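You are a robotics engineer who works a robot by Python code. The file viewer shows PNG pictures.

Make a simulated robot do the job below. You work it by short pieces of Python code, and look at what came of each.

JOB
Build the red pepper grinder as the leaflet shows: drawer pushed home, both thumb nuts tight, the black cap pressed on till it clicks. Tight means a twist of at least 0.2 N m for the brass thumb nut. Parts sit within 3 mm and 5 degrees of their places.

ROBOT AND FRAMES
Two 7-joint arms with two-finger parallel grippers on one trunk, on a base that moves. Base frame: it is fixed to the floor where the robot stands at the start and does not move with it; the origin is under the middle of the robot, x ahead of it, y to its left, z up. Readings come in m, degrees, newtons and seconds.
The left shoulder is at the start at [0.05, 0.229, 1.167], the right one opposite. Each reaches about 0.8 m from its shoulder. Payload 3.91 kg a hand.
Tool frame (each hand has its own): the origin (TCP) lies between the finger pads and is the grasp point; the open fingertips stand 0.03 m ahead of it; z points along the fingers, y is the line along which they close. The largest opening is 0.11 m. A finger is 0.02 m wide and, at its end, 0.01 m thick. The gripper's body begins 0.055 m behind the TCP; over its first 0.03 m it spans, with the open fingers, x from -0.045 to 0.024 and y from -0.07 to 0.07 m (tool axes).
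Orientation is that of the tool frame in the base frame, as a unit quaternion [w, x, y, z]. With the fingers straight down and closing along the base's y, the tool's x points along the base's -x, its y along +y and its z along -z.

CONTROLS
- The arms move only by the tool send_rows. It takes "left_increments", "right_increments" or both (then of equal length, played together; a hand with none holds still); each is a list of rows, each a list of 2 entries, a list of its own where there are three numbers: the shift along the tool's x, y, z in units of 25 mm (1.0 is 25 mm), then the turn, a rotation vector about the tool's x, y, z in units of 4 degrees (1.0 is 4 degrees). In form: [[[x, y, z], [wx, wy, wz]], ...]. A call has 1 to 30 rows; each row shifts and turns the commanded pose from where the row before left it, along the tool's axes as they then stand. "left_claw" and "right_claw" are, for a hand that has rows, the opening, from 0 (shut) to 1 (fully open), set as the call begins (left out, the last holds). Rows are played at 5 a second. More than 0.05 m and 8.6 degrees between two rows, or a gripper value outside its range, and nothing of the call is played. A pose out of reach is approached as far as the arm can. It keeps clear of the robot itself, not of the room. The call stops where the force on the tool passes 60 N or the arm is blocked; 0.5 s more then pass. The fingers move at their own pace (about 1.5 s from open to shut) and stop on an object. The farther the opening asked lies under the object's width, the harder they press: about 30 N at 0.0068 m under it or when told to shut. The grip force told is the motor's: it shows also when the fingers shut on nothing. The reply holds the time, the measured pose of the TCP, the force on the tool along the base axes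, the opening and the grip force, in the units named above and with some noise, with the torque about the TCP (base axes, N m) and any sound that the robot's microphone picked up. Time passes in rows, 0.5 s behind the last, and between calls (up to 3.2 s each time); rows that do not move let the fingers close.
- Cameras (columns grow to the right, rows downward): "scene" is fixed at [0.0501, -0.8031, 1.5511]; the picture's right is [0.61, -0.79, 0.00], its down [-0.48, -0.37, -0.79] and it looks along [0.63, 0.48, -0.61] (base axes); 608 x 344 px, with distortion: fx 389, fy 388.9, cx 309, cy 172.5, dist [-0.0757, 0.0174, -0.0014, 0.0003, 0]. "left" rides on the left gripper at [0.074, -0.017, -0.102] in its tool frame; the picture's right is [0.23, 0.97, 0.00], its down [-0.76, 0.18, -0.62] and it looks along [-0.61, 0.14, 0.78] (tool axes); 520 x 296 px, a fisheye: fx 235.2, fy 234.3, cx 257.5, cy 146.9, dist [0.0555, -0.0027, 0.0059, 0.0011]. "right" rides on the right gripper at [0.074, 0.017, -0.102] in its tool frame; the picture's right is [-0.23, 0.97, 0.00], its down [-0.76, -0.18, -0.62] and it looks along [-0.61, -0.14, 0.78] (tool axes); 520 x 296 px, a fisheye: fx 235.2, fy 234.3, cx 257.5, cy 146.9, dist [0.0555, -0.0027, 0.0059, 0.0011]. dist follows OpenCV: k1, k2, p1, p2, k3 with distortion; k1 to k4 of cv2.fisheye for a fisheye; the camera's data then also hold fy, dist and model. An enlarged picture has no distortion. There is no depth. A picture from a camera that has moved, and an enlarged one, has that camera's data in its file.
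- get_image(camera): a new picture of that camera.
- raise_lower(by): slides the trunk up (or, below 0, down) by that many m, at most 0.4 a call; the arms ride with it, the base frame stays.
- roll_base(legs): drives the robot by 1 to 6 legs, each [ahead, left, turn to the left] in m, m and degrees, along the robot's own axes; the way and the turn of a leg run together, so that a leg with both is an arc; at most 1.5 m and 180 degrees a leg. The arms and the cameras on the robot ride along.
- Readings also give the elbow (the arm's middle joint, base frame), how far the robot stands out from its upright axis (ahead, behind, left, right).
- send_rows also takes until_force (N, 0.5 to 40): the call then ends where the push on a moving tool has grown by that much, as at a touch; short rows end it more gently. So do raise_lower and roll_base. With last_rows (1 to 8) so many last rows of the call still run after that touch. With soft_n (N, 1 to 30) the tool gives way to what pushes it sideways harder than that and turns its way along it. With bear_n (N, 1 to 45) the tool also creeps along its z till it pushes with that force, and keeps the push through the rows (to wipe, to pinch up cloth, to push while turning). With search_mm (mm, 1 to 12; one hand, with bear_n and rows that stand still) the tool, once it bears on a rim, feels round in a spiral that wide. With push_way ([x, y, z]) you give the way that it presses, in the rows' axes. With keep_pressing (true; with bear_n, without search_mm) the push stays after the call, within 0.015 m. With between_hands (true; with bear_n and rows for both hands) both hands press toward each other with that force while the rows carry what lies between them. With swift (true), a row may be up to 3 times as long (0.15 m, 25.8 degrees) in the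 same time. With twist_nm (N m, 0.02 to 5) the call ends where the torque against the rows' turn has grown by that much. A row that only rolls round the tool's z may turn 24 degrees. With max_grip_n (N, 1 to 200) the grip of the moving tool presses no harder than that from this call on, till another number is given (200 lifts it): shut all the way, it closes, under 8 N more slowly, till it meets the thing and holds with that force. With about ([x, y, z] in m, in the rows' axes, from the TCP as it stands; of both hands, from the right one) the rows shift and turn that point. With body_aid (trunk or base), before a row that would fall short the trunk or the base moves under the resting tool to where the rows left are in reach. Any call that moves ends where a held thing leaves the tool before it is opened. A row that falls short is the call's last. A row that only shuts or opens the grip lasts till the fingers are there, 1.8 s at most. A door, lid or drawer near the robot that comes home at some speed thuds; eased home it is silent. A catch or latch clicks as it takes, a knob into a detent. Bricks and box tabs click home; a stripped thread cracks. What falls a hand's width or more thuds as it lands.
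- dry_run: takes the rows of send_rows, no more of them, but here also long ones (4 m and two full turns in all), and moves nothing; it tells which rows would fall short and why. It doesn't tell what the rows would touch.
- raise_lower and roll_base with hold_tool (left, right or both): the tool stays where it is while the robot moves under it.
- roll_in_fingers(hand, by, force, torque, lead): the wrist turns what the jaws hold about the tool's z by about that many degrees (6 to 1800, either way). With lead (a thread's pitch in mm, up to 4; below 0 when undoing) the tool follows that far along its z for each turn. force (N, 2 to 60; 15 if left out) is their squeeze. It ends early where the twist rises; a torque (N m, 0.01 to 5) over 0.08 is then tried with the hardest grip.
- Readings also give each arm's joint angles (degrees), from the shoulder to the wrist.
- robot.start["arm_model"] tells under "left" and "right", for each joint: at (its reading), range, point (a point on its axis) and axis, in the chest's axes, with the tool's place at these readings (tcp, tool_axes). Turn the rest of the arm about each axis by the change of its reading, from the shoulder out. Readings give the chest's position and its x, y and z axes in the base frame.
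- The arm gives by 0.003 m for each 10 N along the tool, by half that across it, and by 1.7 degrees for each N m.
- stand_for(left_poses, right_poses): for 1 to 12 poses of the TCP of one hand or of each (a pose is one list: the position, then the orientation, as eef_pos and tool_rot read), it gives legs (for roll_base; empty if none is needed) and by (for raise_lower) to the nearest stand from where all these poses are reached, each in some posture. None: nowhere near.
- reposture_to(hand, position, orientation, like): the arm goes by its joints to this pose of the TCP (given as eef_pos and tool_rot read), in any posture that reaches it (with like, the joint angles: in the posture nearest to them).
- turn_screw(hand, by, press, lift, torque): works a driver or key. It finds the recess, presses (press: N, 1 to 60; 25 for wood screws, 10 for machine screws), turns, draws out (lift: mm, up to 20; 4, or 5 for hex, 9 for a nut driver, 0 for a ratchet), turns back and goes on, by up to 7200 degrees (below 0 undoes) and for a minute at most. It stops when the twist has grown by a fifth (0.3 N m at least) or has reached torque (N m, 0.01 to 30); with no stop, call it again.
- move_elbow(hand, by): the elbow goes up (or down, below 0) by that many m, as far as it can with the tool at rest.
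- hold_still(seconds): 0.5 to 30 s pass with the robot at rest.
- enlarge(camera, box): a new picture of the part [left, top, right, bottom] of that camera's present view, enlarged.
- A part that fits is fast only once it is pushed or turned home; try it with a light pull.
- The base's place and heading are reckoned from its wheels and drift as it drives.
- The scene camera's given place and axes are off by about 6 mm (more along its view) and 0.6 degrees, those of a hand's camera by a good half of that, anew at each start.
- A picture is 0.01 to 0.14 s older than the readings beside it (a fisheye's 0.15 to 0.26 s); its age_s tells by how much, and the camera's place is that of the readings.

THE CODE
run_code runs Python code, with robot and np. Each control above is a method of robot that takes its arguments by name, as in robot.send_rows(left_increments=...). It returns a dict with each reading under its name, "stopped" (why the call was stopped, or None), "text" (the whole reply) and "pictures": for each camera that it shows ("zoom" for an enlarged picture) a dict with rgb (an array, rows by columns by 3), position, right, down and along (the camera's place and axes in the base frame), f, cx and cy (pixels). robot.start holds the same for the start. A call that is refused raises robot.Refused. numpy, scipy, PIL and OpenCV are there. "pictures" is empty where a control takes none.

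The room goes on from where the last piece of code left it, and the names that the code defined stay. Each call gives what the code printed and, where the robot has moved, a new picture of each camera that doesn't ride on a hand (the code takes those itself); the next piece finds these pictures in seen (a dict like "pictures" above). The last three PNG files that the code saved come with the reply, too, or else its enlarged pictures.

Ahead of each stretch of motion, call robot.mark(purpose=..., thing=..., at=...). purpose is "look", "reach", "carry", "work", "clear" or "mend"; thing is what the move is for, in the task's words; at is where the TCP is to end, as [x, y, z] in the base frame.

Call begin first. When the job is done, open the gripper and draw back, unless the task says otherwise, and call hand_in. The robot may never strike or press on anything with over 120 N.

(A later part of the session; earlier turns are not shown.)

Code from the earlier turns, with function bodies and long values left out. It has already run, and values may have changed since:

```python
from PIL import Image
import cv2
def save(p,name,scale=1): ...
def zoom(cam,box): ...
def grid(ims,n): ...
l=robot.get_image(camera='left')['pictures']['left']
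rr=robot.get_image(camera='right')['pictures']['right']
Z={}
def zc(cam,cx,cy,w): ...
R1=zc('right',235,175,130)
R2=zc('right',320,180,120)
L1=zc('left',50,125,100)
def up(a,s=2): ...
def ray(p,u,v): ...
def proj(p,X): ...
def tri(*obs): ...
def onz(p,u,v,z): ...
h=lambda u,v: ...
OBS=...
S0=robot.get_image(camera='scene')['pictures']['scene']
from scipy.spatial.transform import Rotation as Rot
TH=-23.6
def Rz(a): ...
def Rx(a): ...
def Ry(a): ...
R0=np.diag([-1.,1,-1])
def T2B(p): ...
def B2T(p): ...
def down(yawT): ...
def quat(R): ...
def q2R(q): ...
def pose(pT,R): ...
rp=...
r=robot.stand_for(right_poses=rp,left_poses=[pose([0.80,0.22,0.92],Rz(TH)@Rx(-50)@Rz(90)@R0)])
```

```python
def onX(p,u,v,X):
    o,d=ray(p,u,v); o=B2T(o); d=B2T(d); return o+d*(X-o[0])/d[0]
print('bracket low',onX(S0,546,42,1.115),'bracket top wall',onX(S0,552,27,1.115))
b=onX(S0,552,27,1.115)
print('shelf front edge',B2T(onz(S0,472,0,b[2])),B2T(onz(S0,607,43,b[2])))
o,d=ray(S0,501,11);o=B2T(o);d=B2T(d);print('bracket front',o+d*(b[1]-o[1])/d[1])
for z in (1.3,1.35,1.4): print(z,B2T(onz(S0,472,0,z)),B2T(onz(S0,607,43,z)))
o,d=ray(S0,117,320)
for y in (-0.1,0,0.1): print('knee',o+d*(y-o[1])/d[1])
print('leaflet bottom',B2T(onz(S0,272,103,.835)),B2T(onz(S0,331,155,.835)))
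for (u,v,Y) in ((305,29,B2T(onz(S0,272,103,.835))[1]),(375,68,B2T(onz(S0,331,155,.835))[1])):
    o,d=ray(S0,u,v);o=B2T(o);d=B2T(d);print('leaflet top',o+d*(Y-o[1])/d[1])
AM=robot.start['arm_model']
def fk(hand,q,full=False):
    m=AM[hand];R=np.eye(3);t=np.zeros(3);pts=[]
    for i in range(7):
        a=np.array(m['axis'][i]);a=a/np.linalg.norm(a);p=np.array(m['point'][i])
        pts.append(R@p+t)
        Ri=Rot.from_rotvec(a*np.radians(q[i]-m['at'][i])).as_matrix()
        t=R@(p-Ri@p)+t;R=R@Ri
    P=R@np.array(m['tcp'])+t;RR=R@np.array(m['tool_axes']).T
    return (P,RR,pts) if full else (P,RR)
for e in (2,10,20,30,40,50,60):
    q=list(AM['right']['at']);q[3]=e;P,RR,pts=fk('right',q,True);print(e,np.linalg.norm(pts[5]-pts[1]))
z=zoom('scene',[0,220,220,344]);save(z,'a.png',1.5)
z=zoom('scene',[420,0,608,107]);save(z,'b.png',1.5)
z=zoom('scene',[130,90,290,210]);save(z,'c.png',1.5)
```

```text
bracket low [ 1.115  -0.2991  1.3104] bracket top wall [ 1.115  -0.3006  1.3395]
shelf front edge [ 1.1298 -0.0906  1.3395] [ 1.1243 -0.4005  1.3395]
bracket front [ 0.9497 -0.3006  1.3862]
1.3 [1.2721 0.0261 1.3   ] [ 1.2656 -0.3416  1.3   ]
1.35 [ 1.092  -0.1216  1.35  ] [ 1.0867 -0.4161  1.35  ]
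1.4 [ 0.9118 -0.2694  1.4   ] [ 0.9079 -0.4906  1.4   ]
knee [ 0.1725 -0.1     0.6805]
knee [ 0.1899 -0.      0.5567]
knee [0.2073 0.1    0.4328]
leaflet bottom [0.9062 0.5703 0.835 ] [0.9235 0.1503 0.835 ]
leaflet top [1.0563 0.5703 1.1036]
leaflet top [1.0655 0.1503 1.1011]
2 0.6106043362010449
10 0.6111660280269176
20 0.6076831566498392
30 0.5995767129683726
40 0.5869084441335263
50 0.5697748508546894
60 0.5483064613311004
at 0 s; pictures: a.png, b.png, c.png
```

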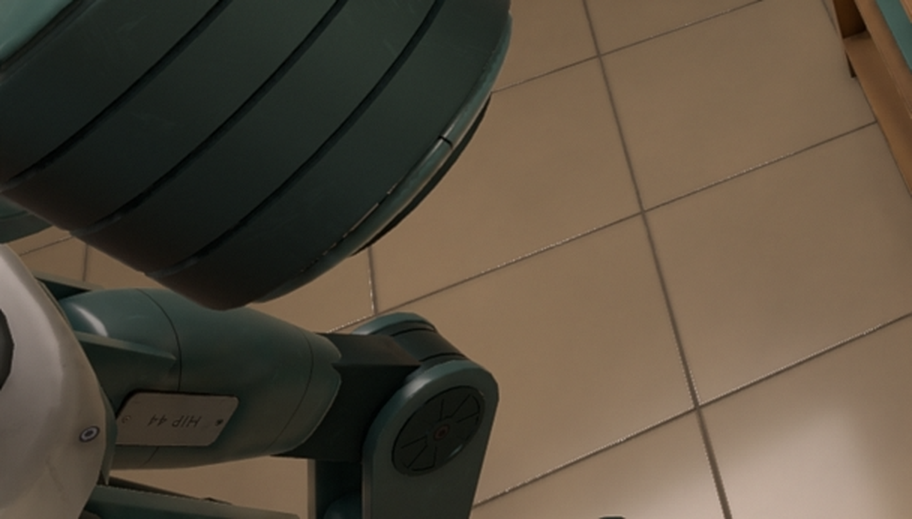

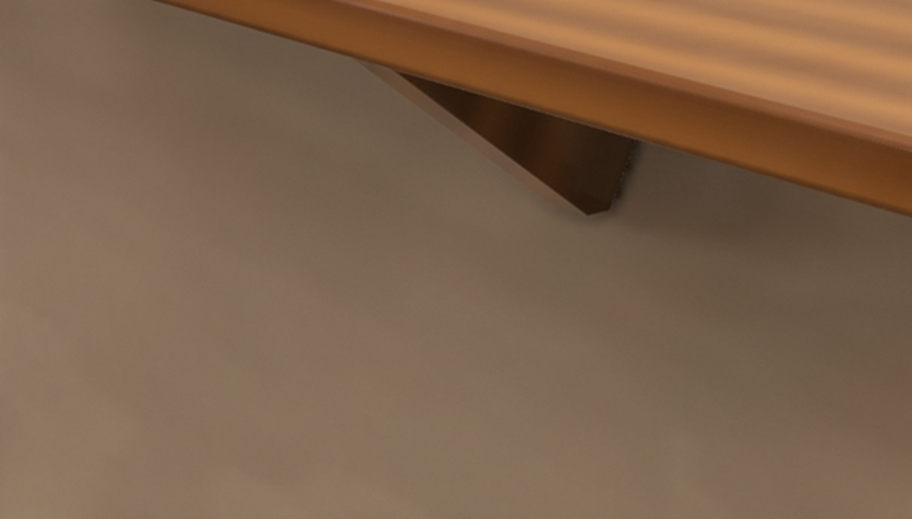

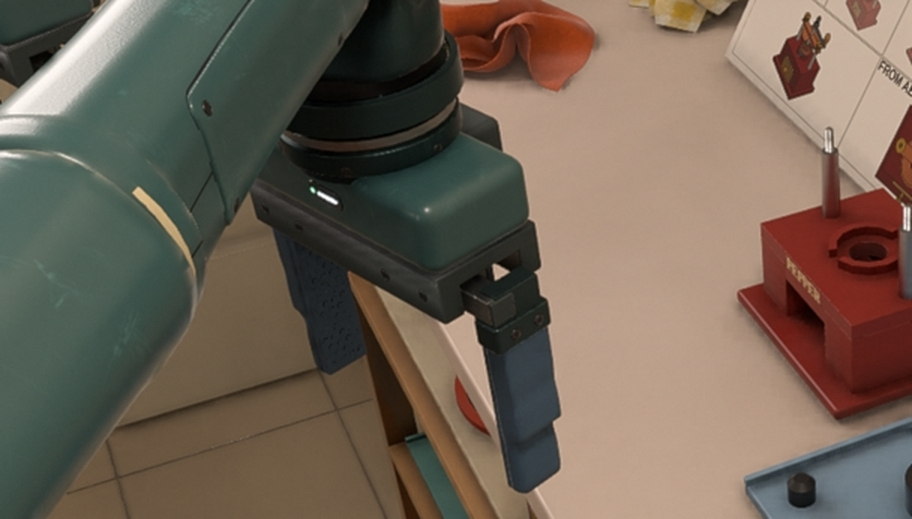

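```python
for z in (0.1,0.2,0.3): print(onz(S0,147.6,343.5,z))
print('edge', [B2T(onz(S0,u,v,0.835)) for u,v in ((306,343),(226,206),(190,155))])
def st(r):
    if r['legs'] is None: return None
    x=y=a=0
    for l in r['legs']:
        d=Rz(a)@np.array([l[0],l[1],0]);x+=d[0];y+=d[1];a+=l[2]
    return B2T([x,y,0])[:2],round(a-TH,1),r['by']
for XR,XL in ((0.82,0.82),(0.86,0.86),(0.88,0.88),(0.90,0.9),(0.92,0.8),(0.95,0.75),(0.98,0.7),(1.0,0.65)):
  for Y0 in (0.05,0.1):
    r=robot.stand_for(right_poses=[pose([XR,Y0-0.22,0.98],down(180))],left_poses=[pose([XL,Y0+0.22,0.98],down(180))]); print(XR,XL,Y0,st(r))
```

```text
[0.2742 0.1783 0.1   ]
[0.2587 0.1107 0.2   ]
[0.2433 0.0431 0.3   ]
edge [array([ 0.5495, -0.372 ,  0.835 ]), array([0.5458, 0.0803, 0.835 ]), array([0.5237, 0.3702, 0.835 ])]
0.82 0.82 0.05 None
0.82 0.82 0.1 None
0.86 0.86 0.05 None
0.86 0.86 0.1 None
0.88 0.88 0.05 None
0.88 0.88 0.1 None
0.9 0.9 0.05 None
0.9 0.9 0.1 None
0.92 0.8 0.05 None
0.92 0.8 0.1 None
0.95 0.75 0.05 None
0.95 0.75 0.1 None
0.98 0.7 0.05 None
0.98 0.7 0.1 None
1.0 0.65 0.05 None
1.0 0.65 0.1 None
at 0 s; pictures: scene
```

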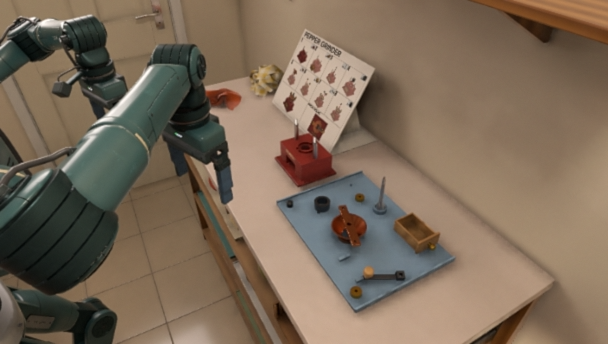

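```python
import time
t0=time.time()
for XR,XL in ((0.62,0.62),(0.66,0.66),(0.70,0.70),(0.74,0.74),(0.76,.76),(0.78,0.78),(0.80,0.80),(0.82,0.7),(0.86,0.62),(0.9,0.55)):
    Y0=0.05
    r=robot.stand_for(right_poses=[pose([XR,Y0-0.22,0.98],down(180))],left_poses=[pose([XL,Y0+0.22,0.98],down(180))]); print(XR,XL,Y0,st(r),r['legs'],round(time.time()-t0))
for XR in (0.6,0.64,0.66,0.7,0.75,0.8,0.85,0.9,0.95,1.0):
    r=robot.stand_for(right_poses=[pose([XR,-0.2,0.98],down(180))]); print(XR,st(r),r['legs'])
```

```text
0.62 0.62 0.05 (array([ 0.1975, -0.0774]), 23.6, 0.0) [[0.15, -0.15, 0.0]] 0
0.66 0.66 0.05 (array([ 0.1675, -0.0087]), 8.6, 0.0) [[0.15, -0.075, 0.0], [0.0, 0.0, -15.0]] 1
0.7 0.7 0.05 (array([0.2062, 0.0901]), 8.6, 0.0) [[0.225, 0.0, 0.0], [0.0, 0.0, -15.0]] 1
0.74 0.74 0.05 (array([0.2062, 0.0901]), -6.4, 0.0) [[0.225, 0.0, 0.0], [0.0, 0.0, -30.0]] 1
0.76 0.76 0.05 (array([0.2062, 0.0901]), -6.4, 0.0) [[0.225, 0.0, 0.0], [0.0, 0.0, -30.0]] 2
0.78 0.78 0.05 (array([0.2062, 0.0901]), 8.6, 0.0) [[0.225, 0.0, 0.0], [0.0, 0.0, -15.0]] 2
0.8 0.8 0.05 (array([0.2062, 0.0901]), -6.4, 0.0) [[0.225, 0.0, 0.0], [0.0, 0.0, -30.0]] 2
0.82 0.7 0.05 (array([0.2062, 0.0901]), 23.6, 0.0) [[0.225, 0.0, 0.0]] 3
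0.86 0.62 0.05 (array([0.2062, 0.0901]), 23.6, 0.0) [[0.225, 0.0, 0.0]] 3
0.9 0.55 0.05 (array([ 0.2275, -0.1461]), 38.6, 0.0) [[0.15, -0.225, 0.0], [0.0, 0.0, 15.0]] 3
0.6 (array([0., 0.]), 23.6, 0.0) []
0.64 (array([ 0.03  , -0.0687]), 23.6, 0.0) [[0.0, -0.075, 0.0]]
0.66 (array([0.0687, 0.03  ]), 23.6, 0.0) [[0.075, 0.0, 0.0]]
0.7 (array([ 0.0988, -0.0387]), 23.6, 0.0) [[0.075, -0.075, 0.0]]
0.75 (array([0.1375, 0.0601]), 23.6, 0.0) [[0.15, 0.0, 0.0]]
0.8 (array([ 0.1975, -0.0774]), 23.6, 0.0) [[0.15, -0.15, 0.0]]
0.85 (array([ 0.1975, -0.0774]), 38.6, 0.0) [[0.15, -0.15, 0.0], [0.0, 0.0, 15.0]]
0.9 (array([ 0.1975, -0.0774]), 53.6, 0.0) [[0.15, -0.15, 0.0], [0.0, 0.0, 30.0]]
0.95 (array([ 0.2275, -0.1461]), 53.6, 0.0) [[0.15, -0.225, 0.0], [0.0, 0.0, 30.0]]
1.0 (array([ 0.2275, -0.1461]), 53.6, 0.0) [[0.15, -0.225, 0.0], [0.0, 0.0, 30.0]]
at 0 s; pictures: scene
```

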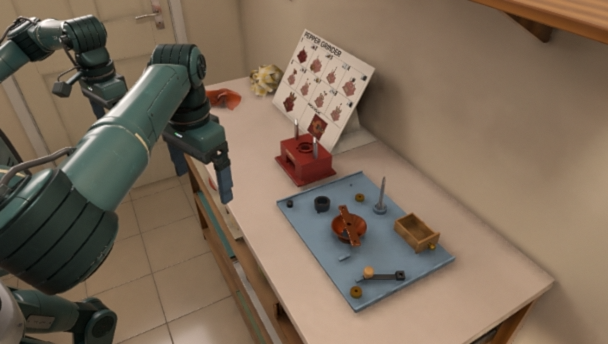

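```python
PRE={}
for n,P in dict(shaft=[0.755,-0.4925,0.91],crank=[0.56,-0.61,0.865],hop=[0.627,-0.476,0.88],drawer=[0.72,-0.6,0.87]).items():
    u,v=proj(l,np.array(P))[0]; 
    u=max(u,28)
    PRE['L'+n]=zoom('left',[u-28,v-28,u+28,v+28])
PRE['cam']=zoom('scene',[40,50,140,107])
LAST=robot.start
def show(r,hand='right'):
    global LAST
    LAST=r
    p=np.array(r[hand+'_eef_pos']);R=Rz(-TH)@q2R(r[hand+'_tool_rot'])
    print('t',r['t'],'stopped',r['stopped'],'| T pos',B2T(p),'z',R[:,2],'yaw %.2f'%np.degrees(np.arctan2(-R[0,1],R[1,1])),'open',r[hand+'_opening'],'grip',r[hand+'_gripper_force'],'F',B2T(r[hand+'_contact_force']).round(1),'M',B2T(r[hand+'_ft_torque']).round(2),'q',r[hand+'_joint angles'])
robot.mark(purpose='reach',thing='drawer',at=[0.627,-0.297,1.15])
r=robot.roll_base(legs=[[0.222,-0.054,11.7]]); print(r['text']); show(r); show(r,'left')
l2=robot.get_image(camera='left')['pictures']['left']; r2=robot.get_image(camera='right')['pictures']['right']
Image.fromarray(up(grid([l2['rgb'],r2['rgb']],1))).save('c.png')
Image.fromarray(grid([PRE[k]['rgb'] for k in PRE],3)).save('a.png')
```

```text
t: 2.0
left_eef_pos: [0.5802, 0.0157, 1.1338]
left_tool_rot: [0.0, -0.102, 0.995, 0.0]
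left_contact_force: [0.5, 0.1, 0.6]
left_ft_torque: [0.01, 0.0, 0.02]
left_opening: 0.1102
left_gripper_force: 0.1
left_joint angles: [106.8, 10.5, -78.5, 99.2, -71.0, 101.2, -87.7]
left_elbow: [0.5152, 0.3016, 1.2607]
right_eef_pos: [0.6346, -0.2919, 1.1504]
right_tool_rot: [0.0, -0.103, 0.995, 0.0]
right_contact_force: [0.0, -0.3, -0.6]
right_ft_torque: [0.01, 0.03, 0.0]
right_opening: 0.1099
right_gripper_force: 0.1
right_joint angles: [-6.6, 118.8, 25.4, 116.3, -56.7, 91.7, -145.0]
right_elbow: [0.4173, -0.4988, 1.3177]
trunk travel left (down, up): [-0.387, 0.116]
robot x, y, heading: [0.2376, -0.0302, 11.6]
stands out: [0.412, 0.295, 0.319, 0.571]
chest position: [0.2326, -0.0304, 1.1663]
chest axes: [[0.9789, 0.2043, -0.0005], [-0.2043, 0.9789, 0.0001], [0.0005, 0.0, 1.0]]
t 2.0 stopped None | T pos [ 0.6984 -0.0134  1.1504] z [ 0.  0. -1.] yaw 35.42 open 0.1099 grip 0.1 F [ 0.1 -0.3 -0.6] M [-0.    0.03  0.  ] q [-6.6, 118.8, 25.4, 116.3, -56.7, 91.7, -145.0]
t 2.0 stopped None | T pos [0.5254 0.2467 1.1338] z [ 0.  0. -1.] yaw 35.31 open 0.1102 grip 0.1 F [0.4 0.3 0.6] M [0.01 0.   0.02] q [106.8, 10.5, -78.5, 99.2, -71.0, 101.2, -87.7]
at 2 s; pictures: scene, c.png, a.png
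```

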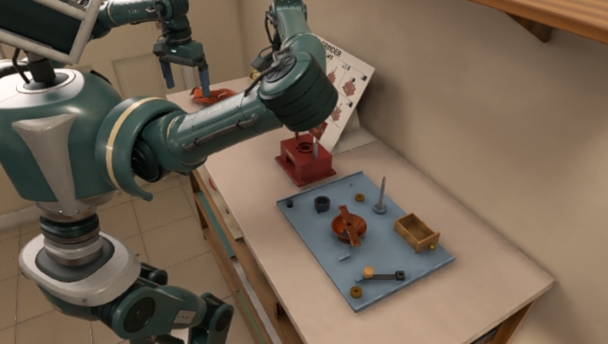

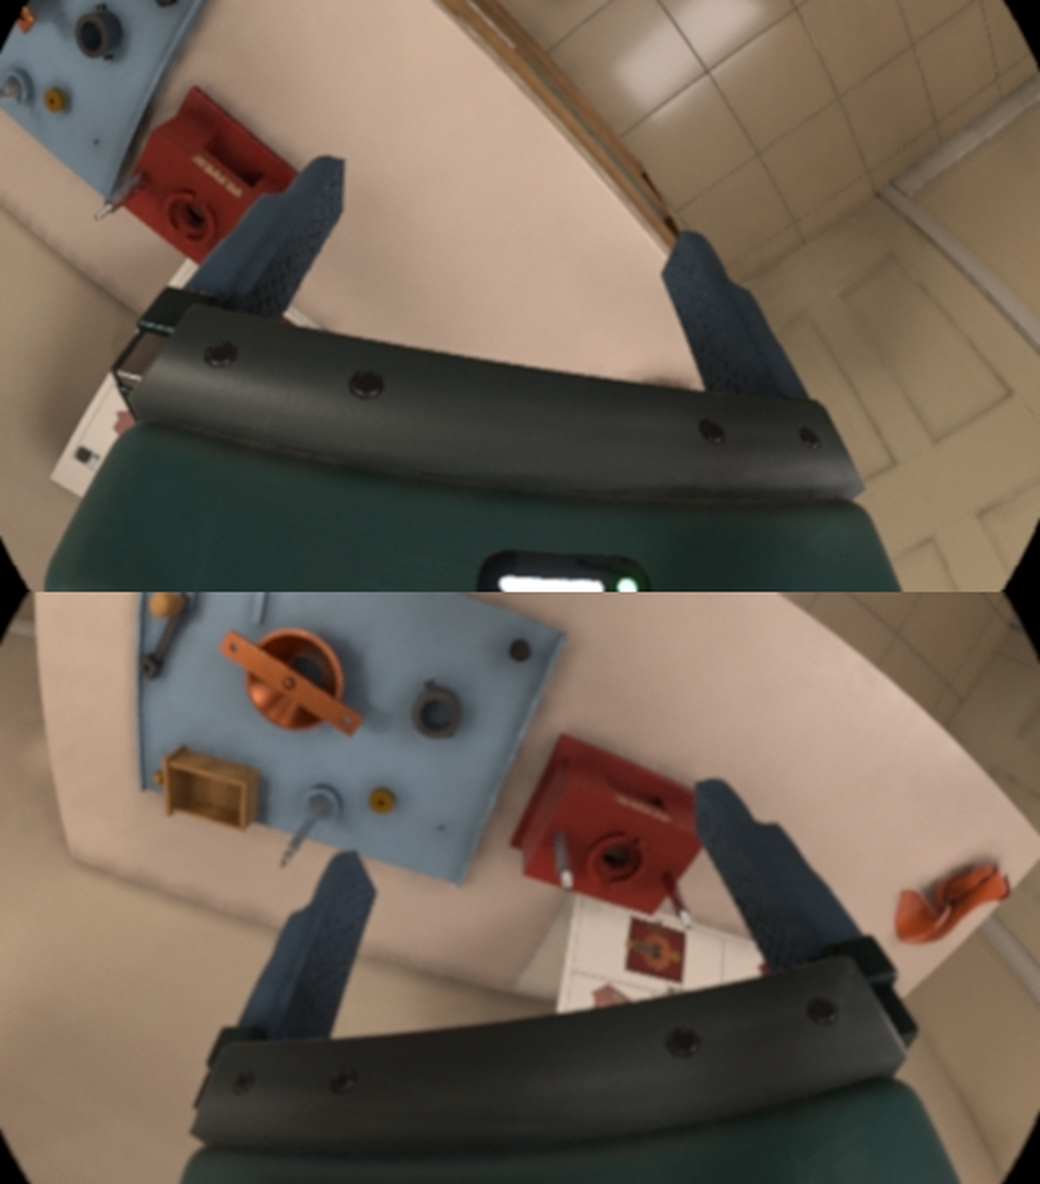

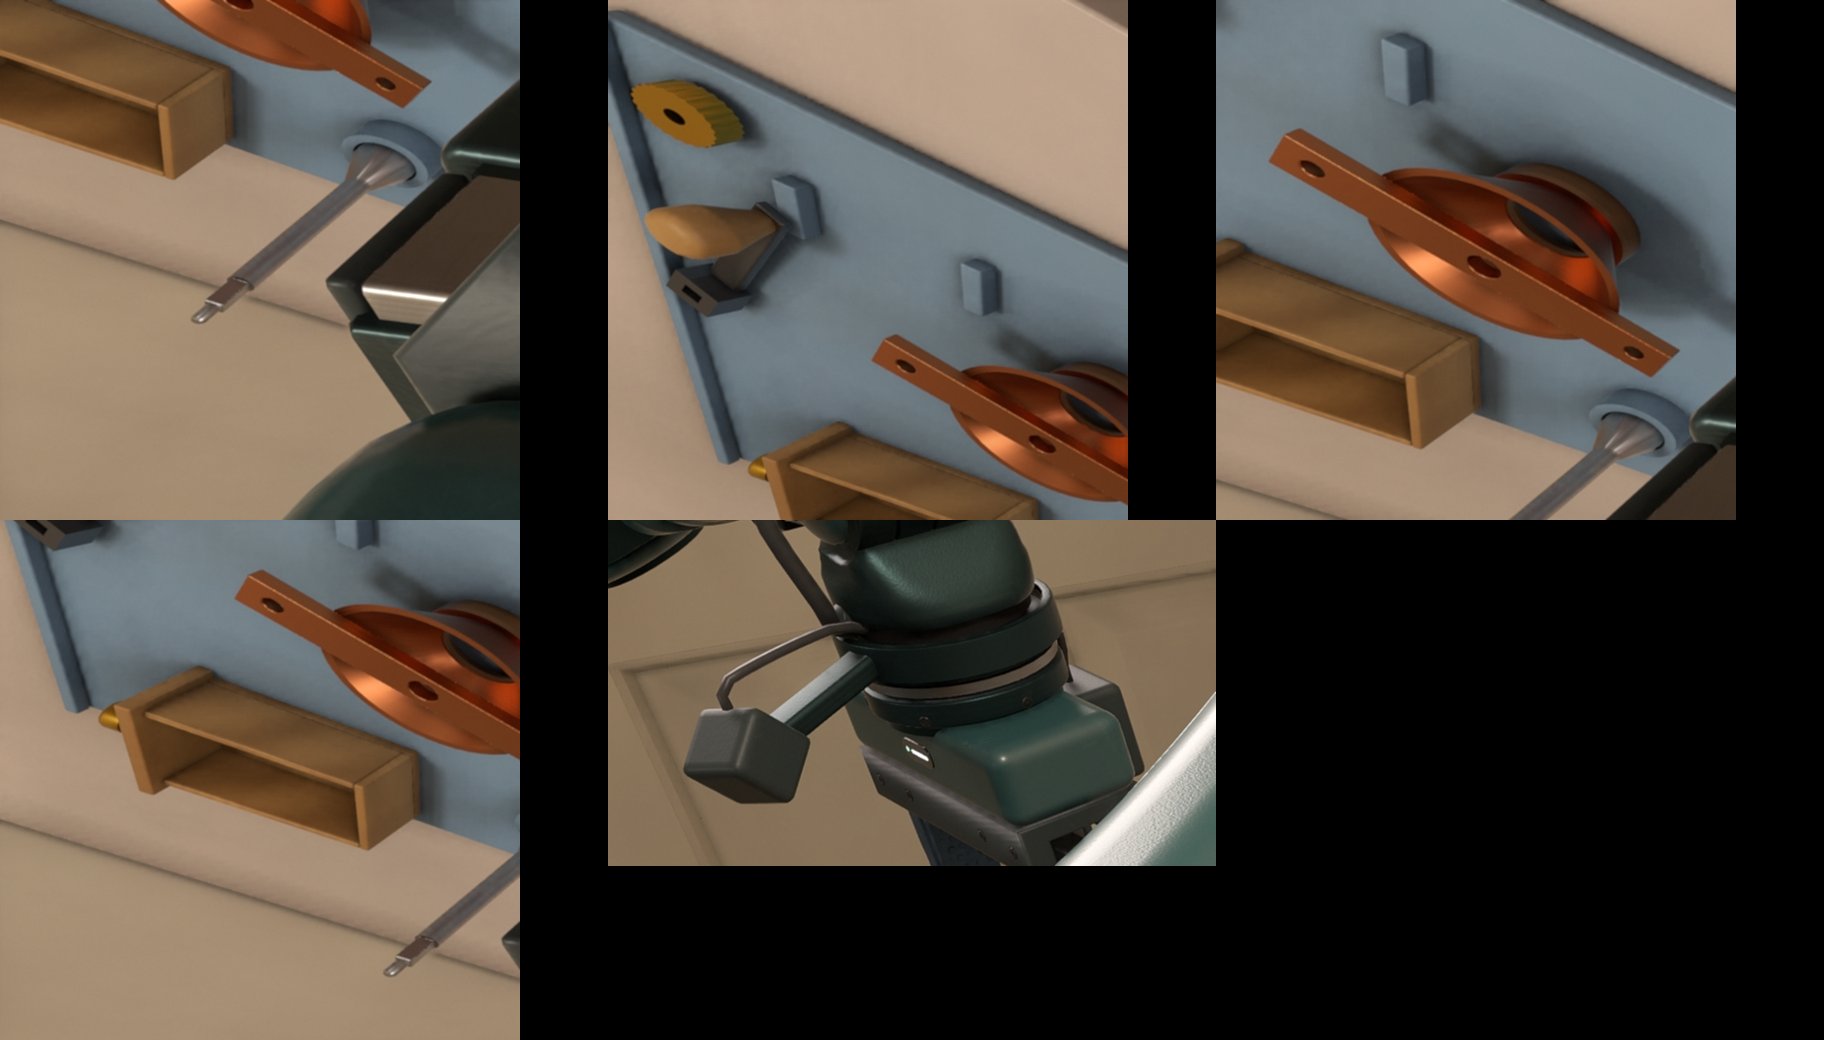

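```python
def virt(z,PT,width,size=600,up=None):
    P=T2B(PT);o=np.array(z['position'],float);a=P-o;D=np.linalg.norm(a);a/=D
    upv=T2B([0,0,1] if up is None else up)
    rt=np.cross(a,upv);rt/=np.linalg.norm(rt);dn=np.cross(a,rt)
    f=size*D/width;c=(size-1)/2
    Kv=np.array([[f,0,c],[0,f,c],[0,0,1]]);Kz=np.array([[z['f'],0,z['cx']],[0,z['f'],z['cy']],[0,0,1]])
    Rc=np.stack([z['right'],z['down'],z['along']],1)
    H=Kz@np.linalg.inv(Rc)@np.stack([rt,dn,a],1)@np.linalg.inv(Kv)
    im=cv2.warpPerspective(np.ascontiguousarray(z['rgb']).astype(np.uint8),H,(size,size),flags=cv2.INTER_CUBIC|cv2.WARP_INVERSE_MAP)
    return dict(rgb=im,position=o,right=rt,down=dn,along=a,f=f,cx=c,cy=c,Rc=Rc,src=z)
def look(cam,PT,width,size=600,up=None):
    full=robot.get_image(camera=cam)['pictures'][cam]
    P=T2B(PT);o=np.array(full['position'],float);a=P-o;a/=np.linalg.norm(a)
    upv=T2B([0,0,1] if up is None else up)
    rt=np.cross(a,upv);rt/=np.linalg.norm(rt);dn=np.cross(a,rt)
    uv=proj(full,np.array([P+width/2*(i*rt+j*dn) for i,j in ((1,0),(-1,0),(0,1),(0,-1),(.8,.8),(-.8,.8),(.8,-.8),(-.8,-.8))]))
    Hh,W=full['rgb'].shape[:2]
    box=[max(0,uv[:,0].min()),max(0,uv[:,1].min()),min(W,uv[:,0].max()),min(Hh,uv[:,1].max())]
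    z=zoom(cam,[float(b) for b in box])
    v=virt(z,PT,width,size,up);v['cam']=cam;v['t']=LAST['t']
    if cam!='scene': v['tcp']=(np.array(LAST[cam+'_eef_pos']),q2R(LAST[cam+'_tool_rot']))
    return v
def bright(a,g=0.65): return (255*(a/255.)**g).astype(np.uint8)
def sheet(vs,name,n=2,g=0.7,ticks=True):
    ims=[]
    for v in vs:
        im=bright(v.get('ov',v['rgb']),g).copy()
        if ticks:
            for k in range(0,im.shape[1],50):
                cv2.line(im,(k,0),(k,6),(255,255,0),1);cv2.line(im,(0,k),(6,k),(255,255,0),1)
        ims.append(im)
    Image.fromarray(grid(ims,n)).save(name)
V={}
UX=[1,0,0]
V['r1body']=look('right',[0.824,0.139,0.91],0.2,1000)
V['r1seat']=look('right',[0.824,0.139,0.90],0.07)
V['r1ring']=look('right',[0.769,-0.058,0.86],0.07,up=UX)
V['r1hop']=look('right',[0.767,-0.183,0.89],0.15,up=UX)
V['r1drawer']=look('right',[0.905,-0.27,0.87],0.15,up=UX)
V['r1shaft']=look('right',[0.895,-0.149,0.91],0.11)
V['r1nut2']=look('right',[0.875,-0.055,0.86],0.11)
V['r1cap']=look('right',[0.695,-0.012,0.86],0.07,up=UX)
V['r1crank']=look('right',[0.775,-0.335,0.86],0.11,up=UX)
sheet([V['r1body']],'a.png',1)
sheet([V[k] for k in ('r1seat','r1ring','r1hop','r1drawer')],'b.png')
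sheet([V[k] for k in ('r1shaft','r1nut2','r1cap','r1crank')],'c.png')
```

```text
at 2 s; pictures: a.png, b.png, c.png
```

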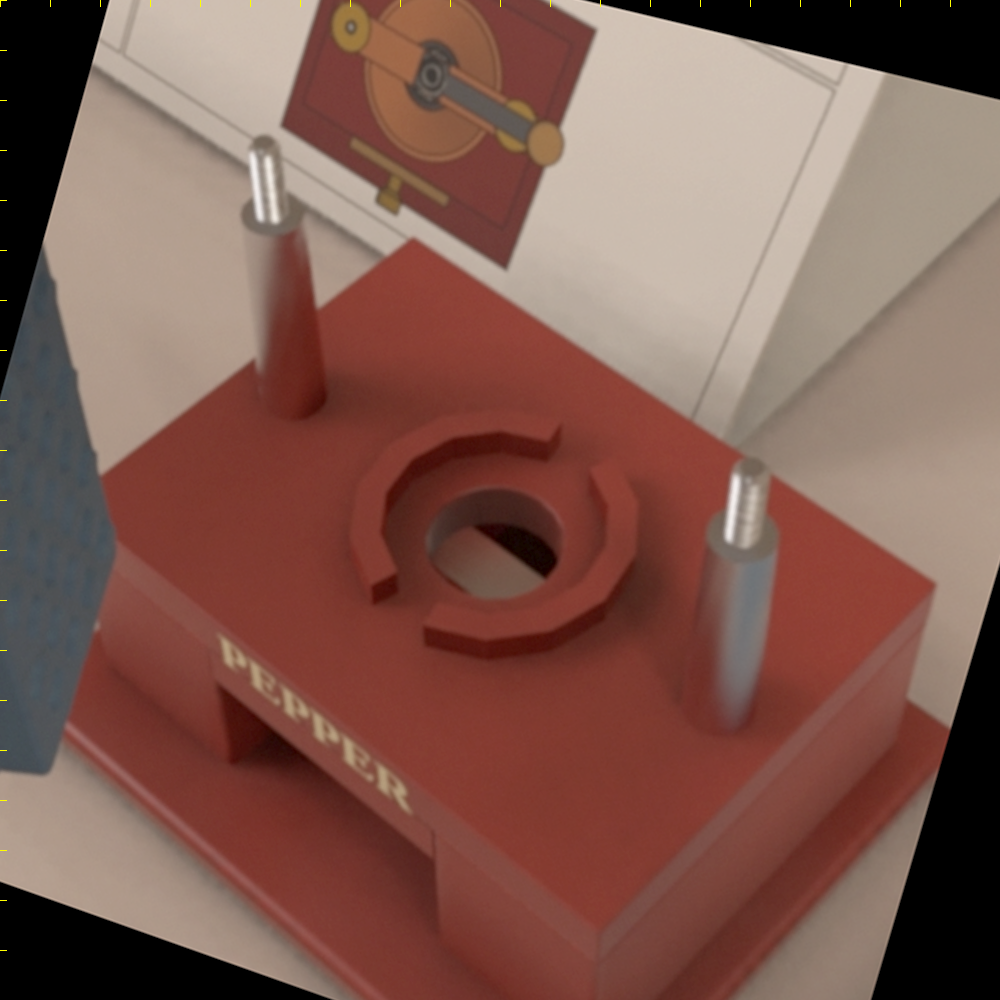

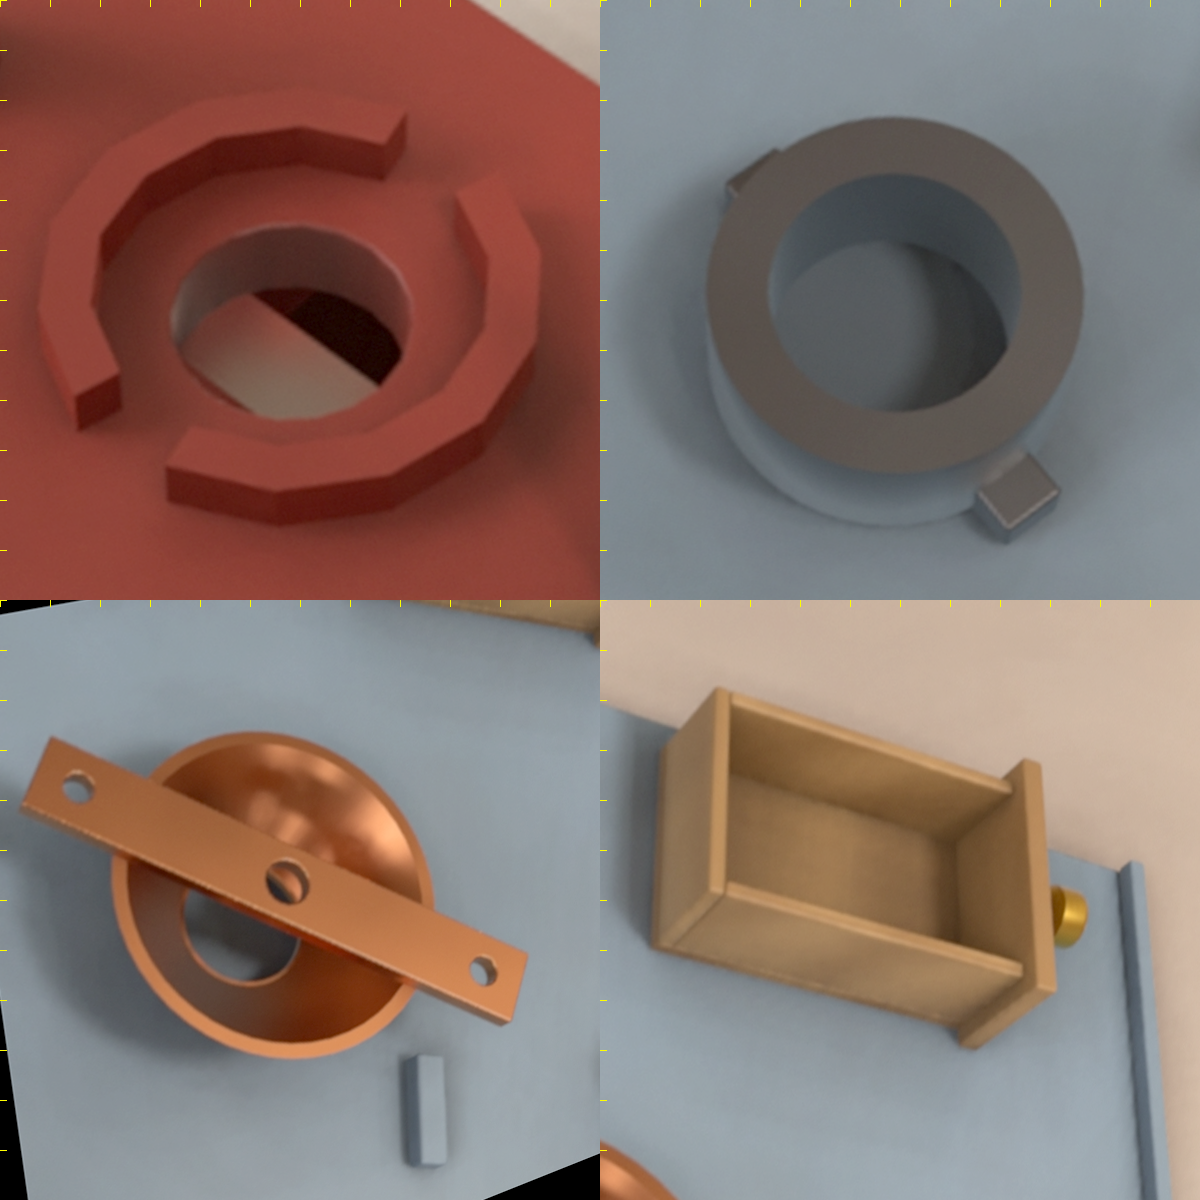

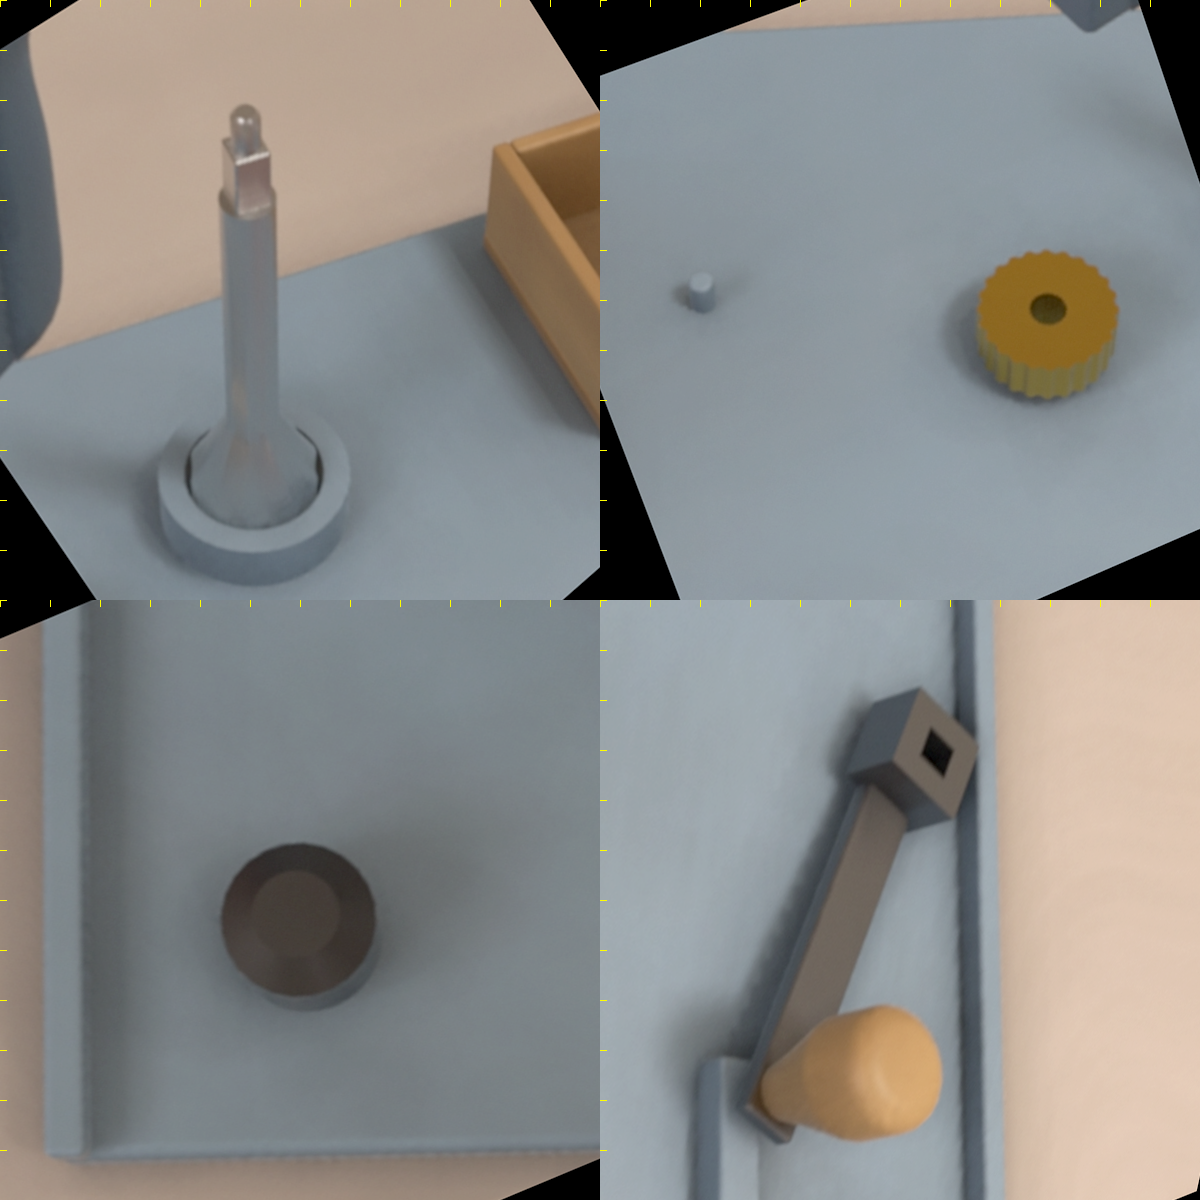

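```python
V['l1body']=look('left',[0.81,0.12,0.90],0.2,1000)
V['l1ring']=look('left',[0.769,-0.058,0.86],0.09)
V['l1nut2']=look('left',[0.875,-0.055,0.86],0.11)
V['sdrawer']=look('scene',[0.905,-0.27,0.865],0.14)
V['sslot']=look('scene',[0.775,0.125,0.865],0.12)
V['sshafttop']=look('scene',[0.893,-0.147,0.945],0.05)
V['scrank']=look('scene',[0.765,-0.33,0.86],0.11)
sheet([V['l1body']],'a.png',1)
sheet([V[k] for k in ('l1ring','l1nut2','sdrawer','sslot')],'b.png')
sheet([V[k] for k in ('sshafttop','scrank')],'c.png')
```

```text
at 2 s; pictures: a.png, b.png, c.png
```

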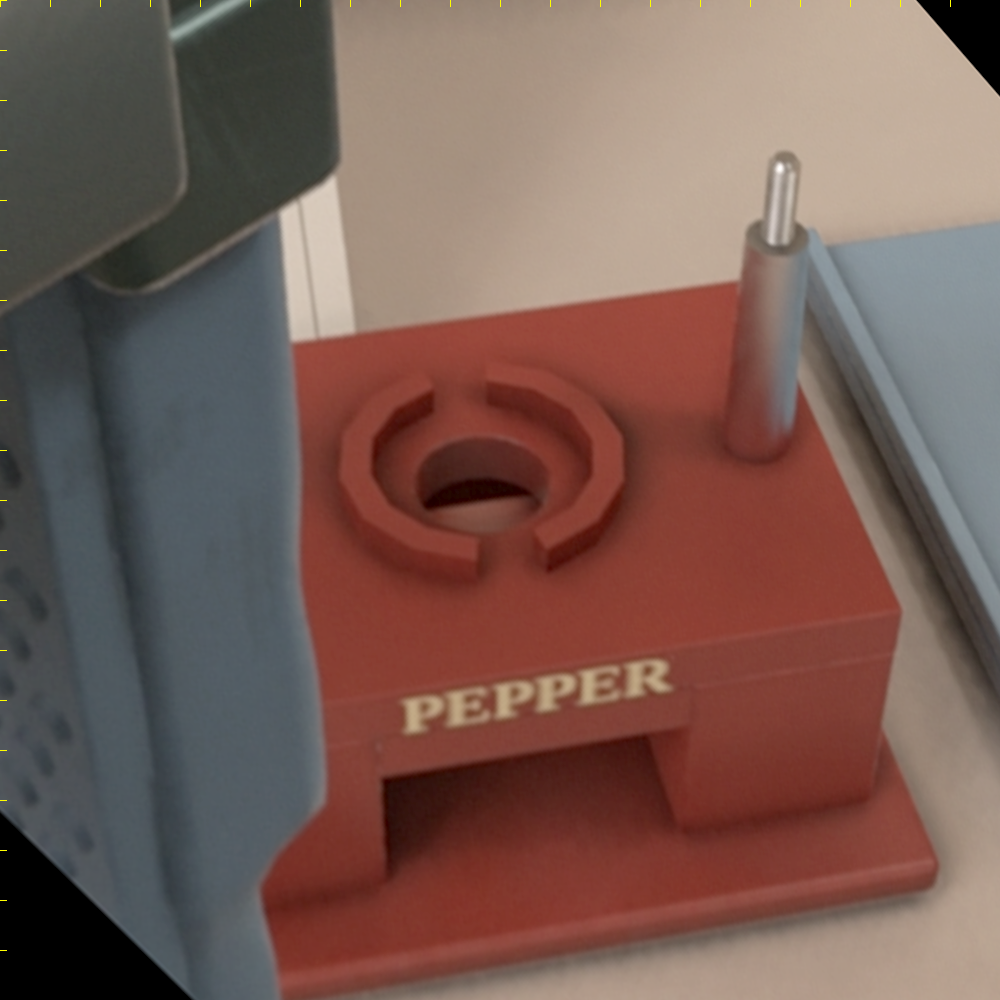

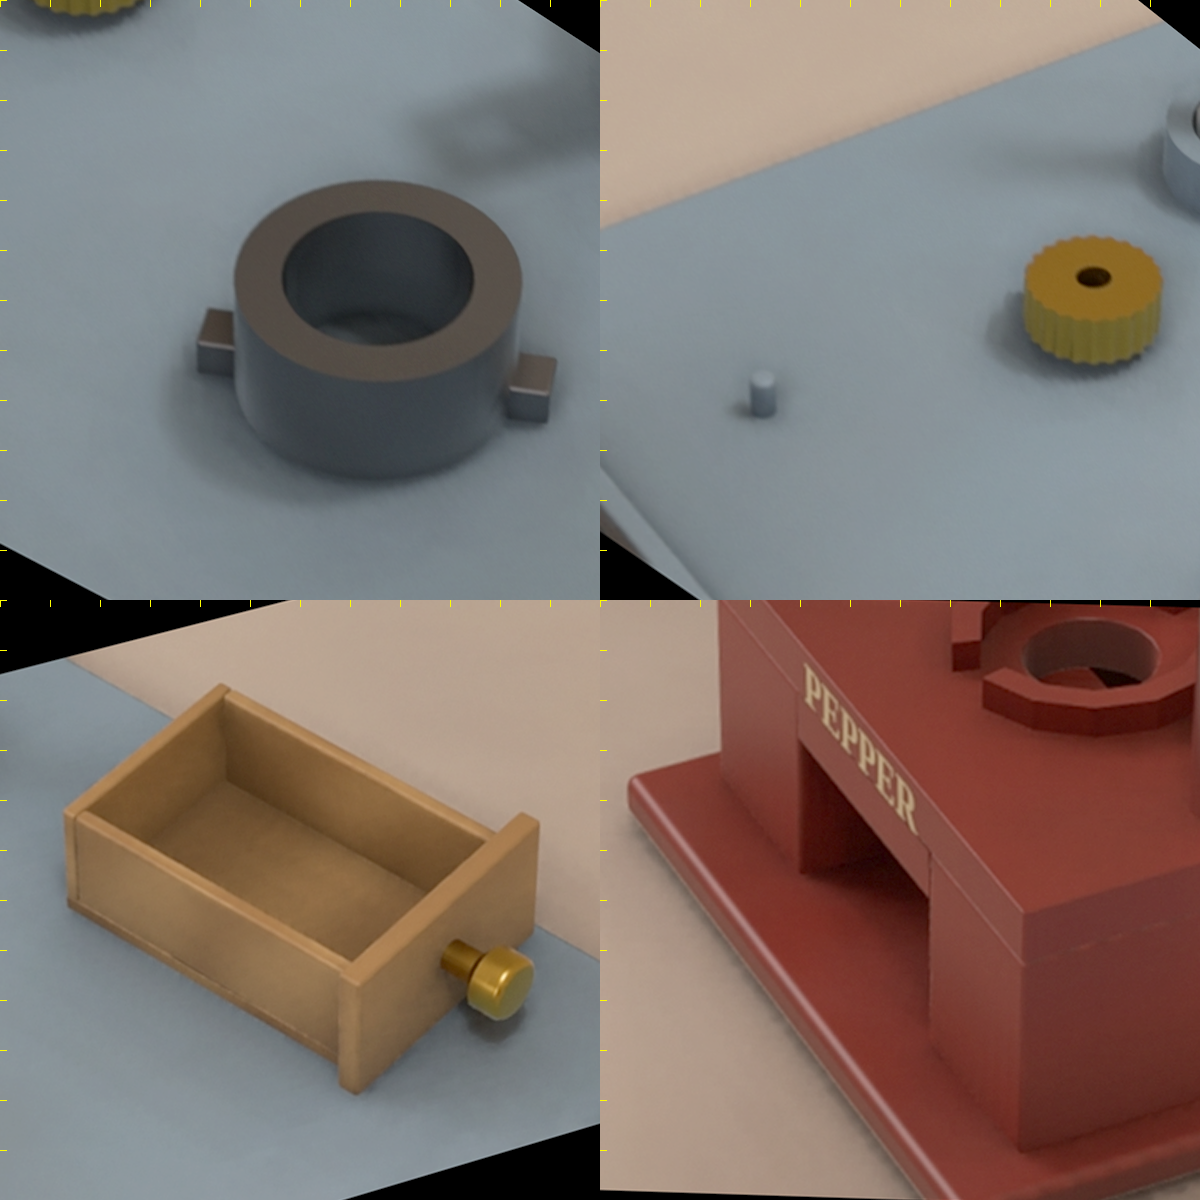

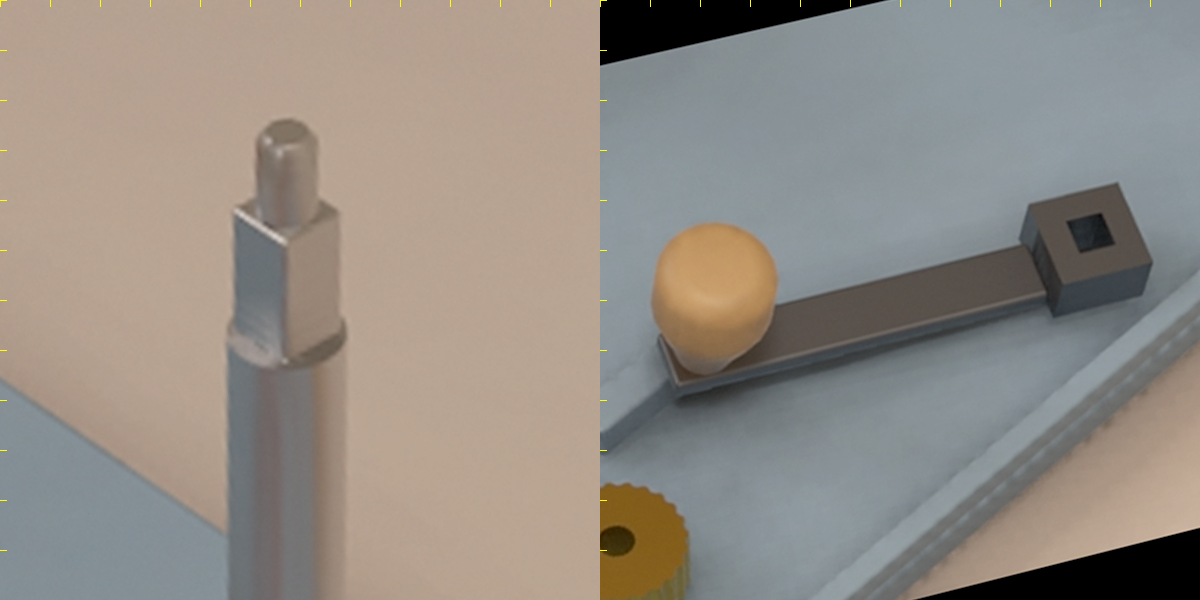

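```python
def tcpT(hand='right'):
    return B2T(LAST[hand+'_eef_pos']),Rz(-TH)@q2R(LAST[hand+'_tool_rot'])
def toolT(p,hand='right'):
    P,R=tcpT(hand);return P+R@np.array(p,float)
def draw(v,ptsT,col=(0,255,0),closed=False,dots=False,pj=None,new=False):
    if 'ov' not in v or new: v['ov']=np.ascontiguousarray(v['rgb']).copy()
    uv=(pj or (lambda v,P:proj(v,np.array([T2B(p) for p in P]))))(v,ptsT)
    if dots:
        for u in uv: cv2.drawMarker(v['ov'],(int(round(u[0])),int(round(u[1]))),col,cv2.MARKER_CROSS,9,1)
    else: cv2.polylines(v['ov'],[np.round(uv*16).astype(np.int32)],closed,col,1,cv2.LINE_AA,4)
    return uv
vs=[]
for hand in ('right','left'):
  for s in (1,-1):
    v=look(hand,toolT([0,s*0.055,0.005],hand),0.06,700); V[hand[0]+'1f%d'%s]=v
    draw(v,[toolT([x,s*0.055,z],hand) for x,z in ((-.01,-.03),(-.01,.03),(.01,.03),(.01,-.03))]); vs.append(v)
sheet(vs,'a.png',g=0.55)
```

```text
at 2 s; pictures: a.png
```

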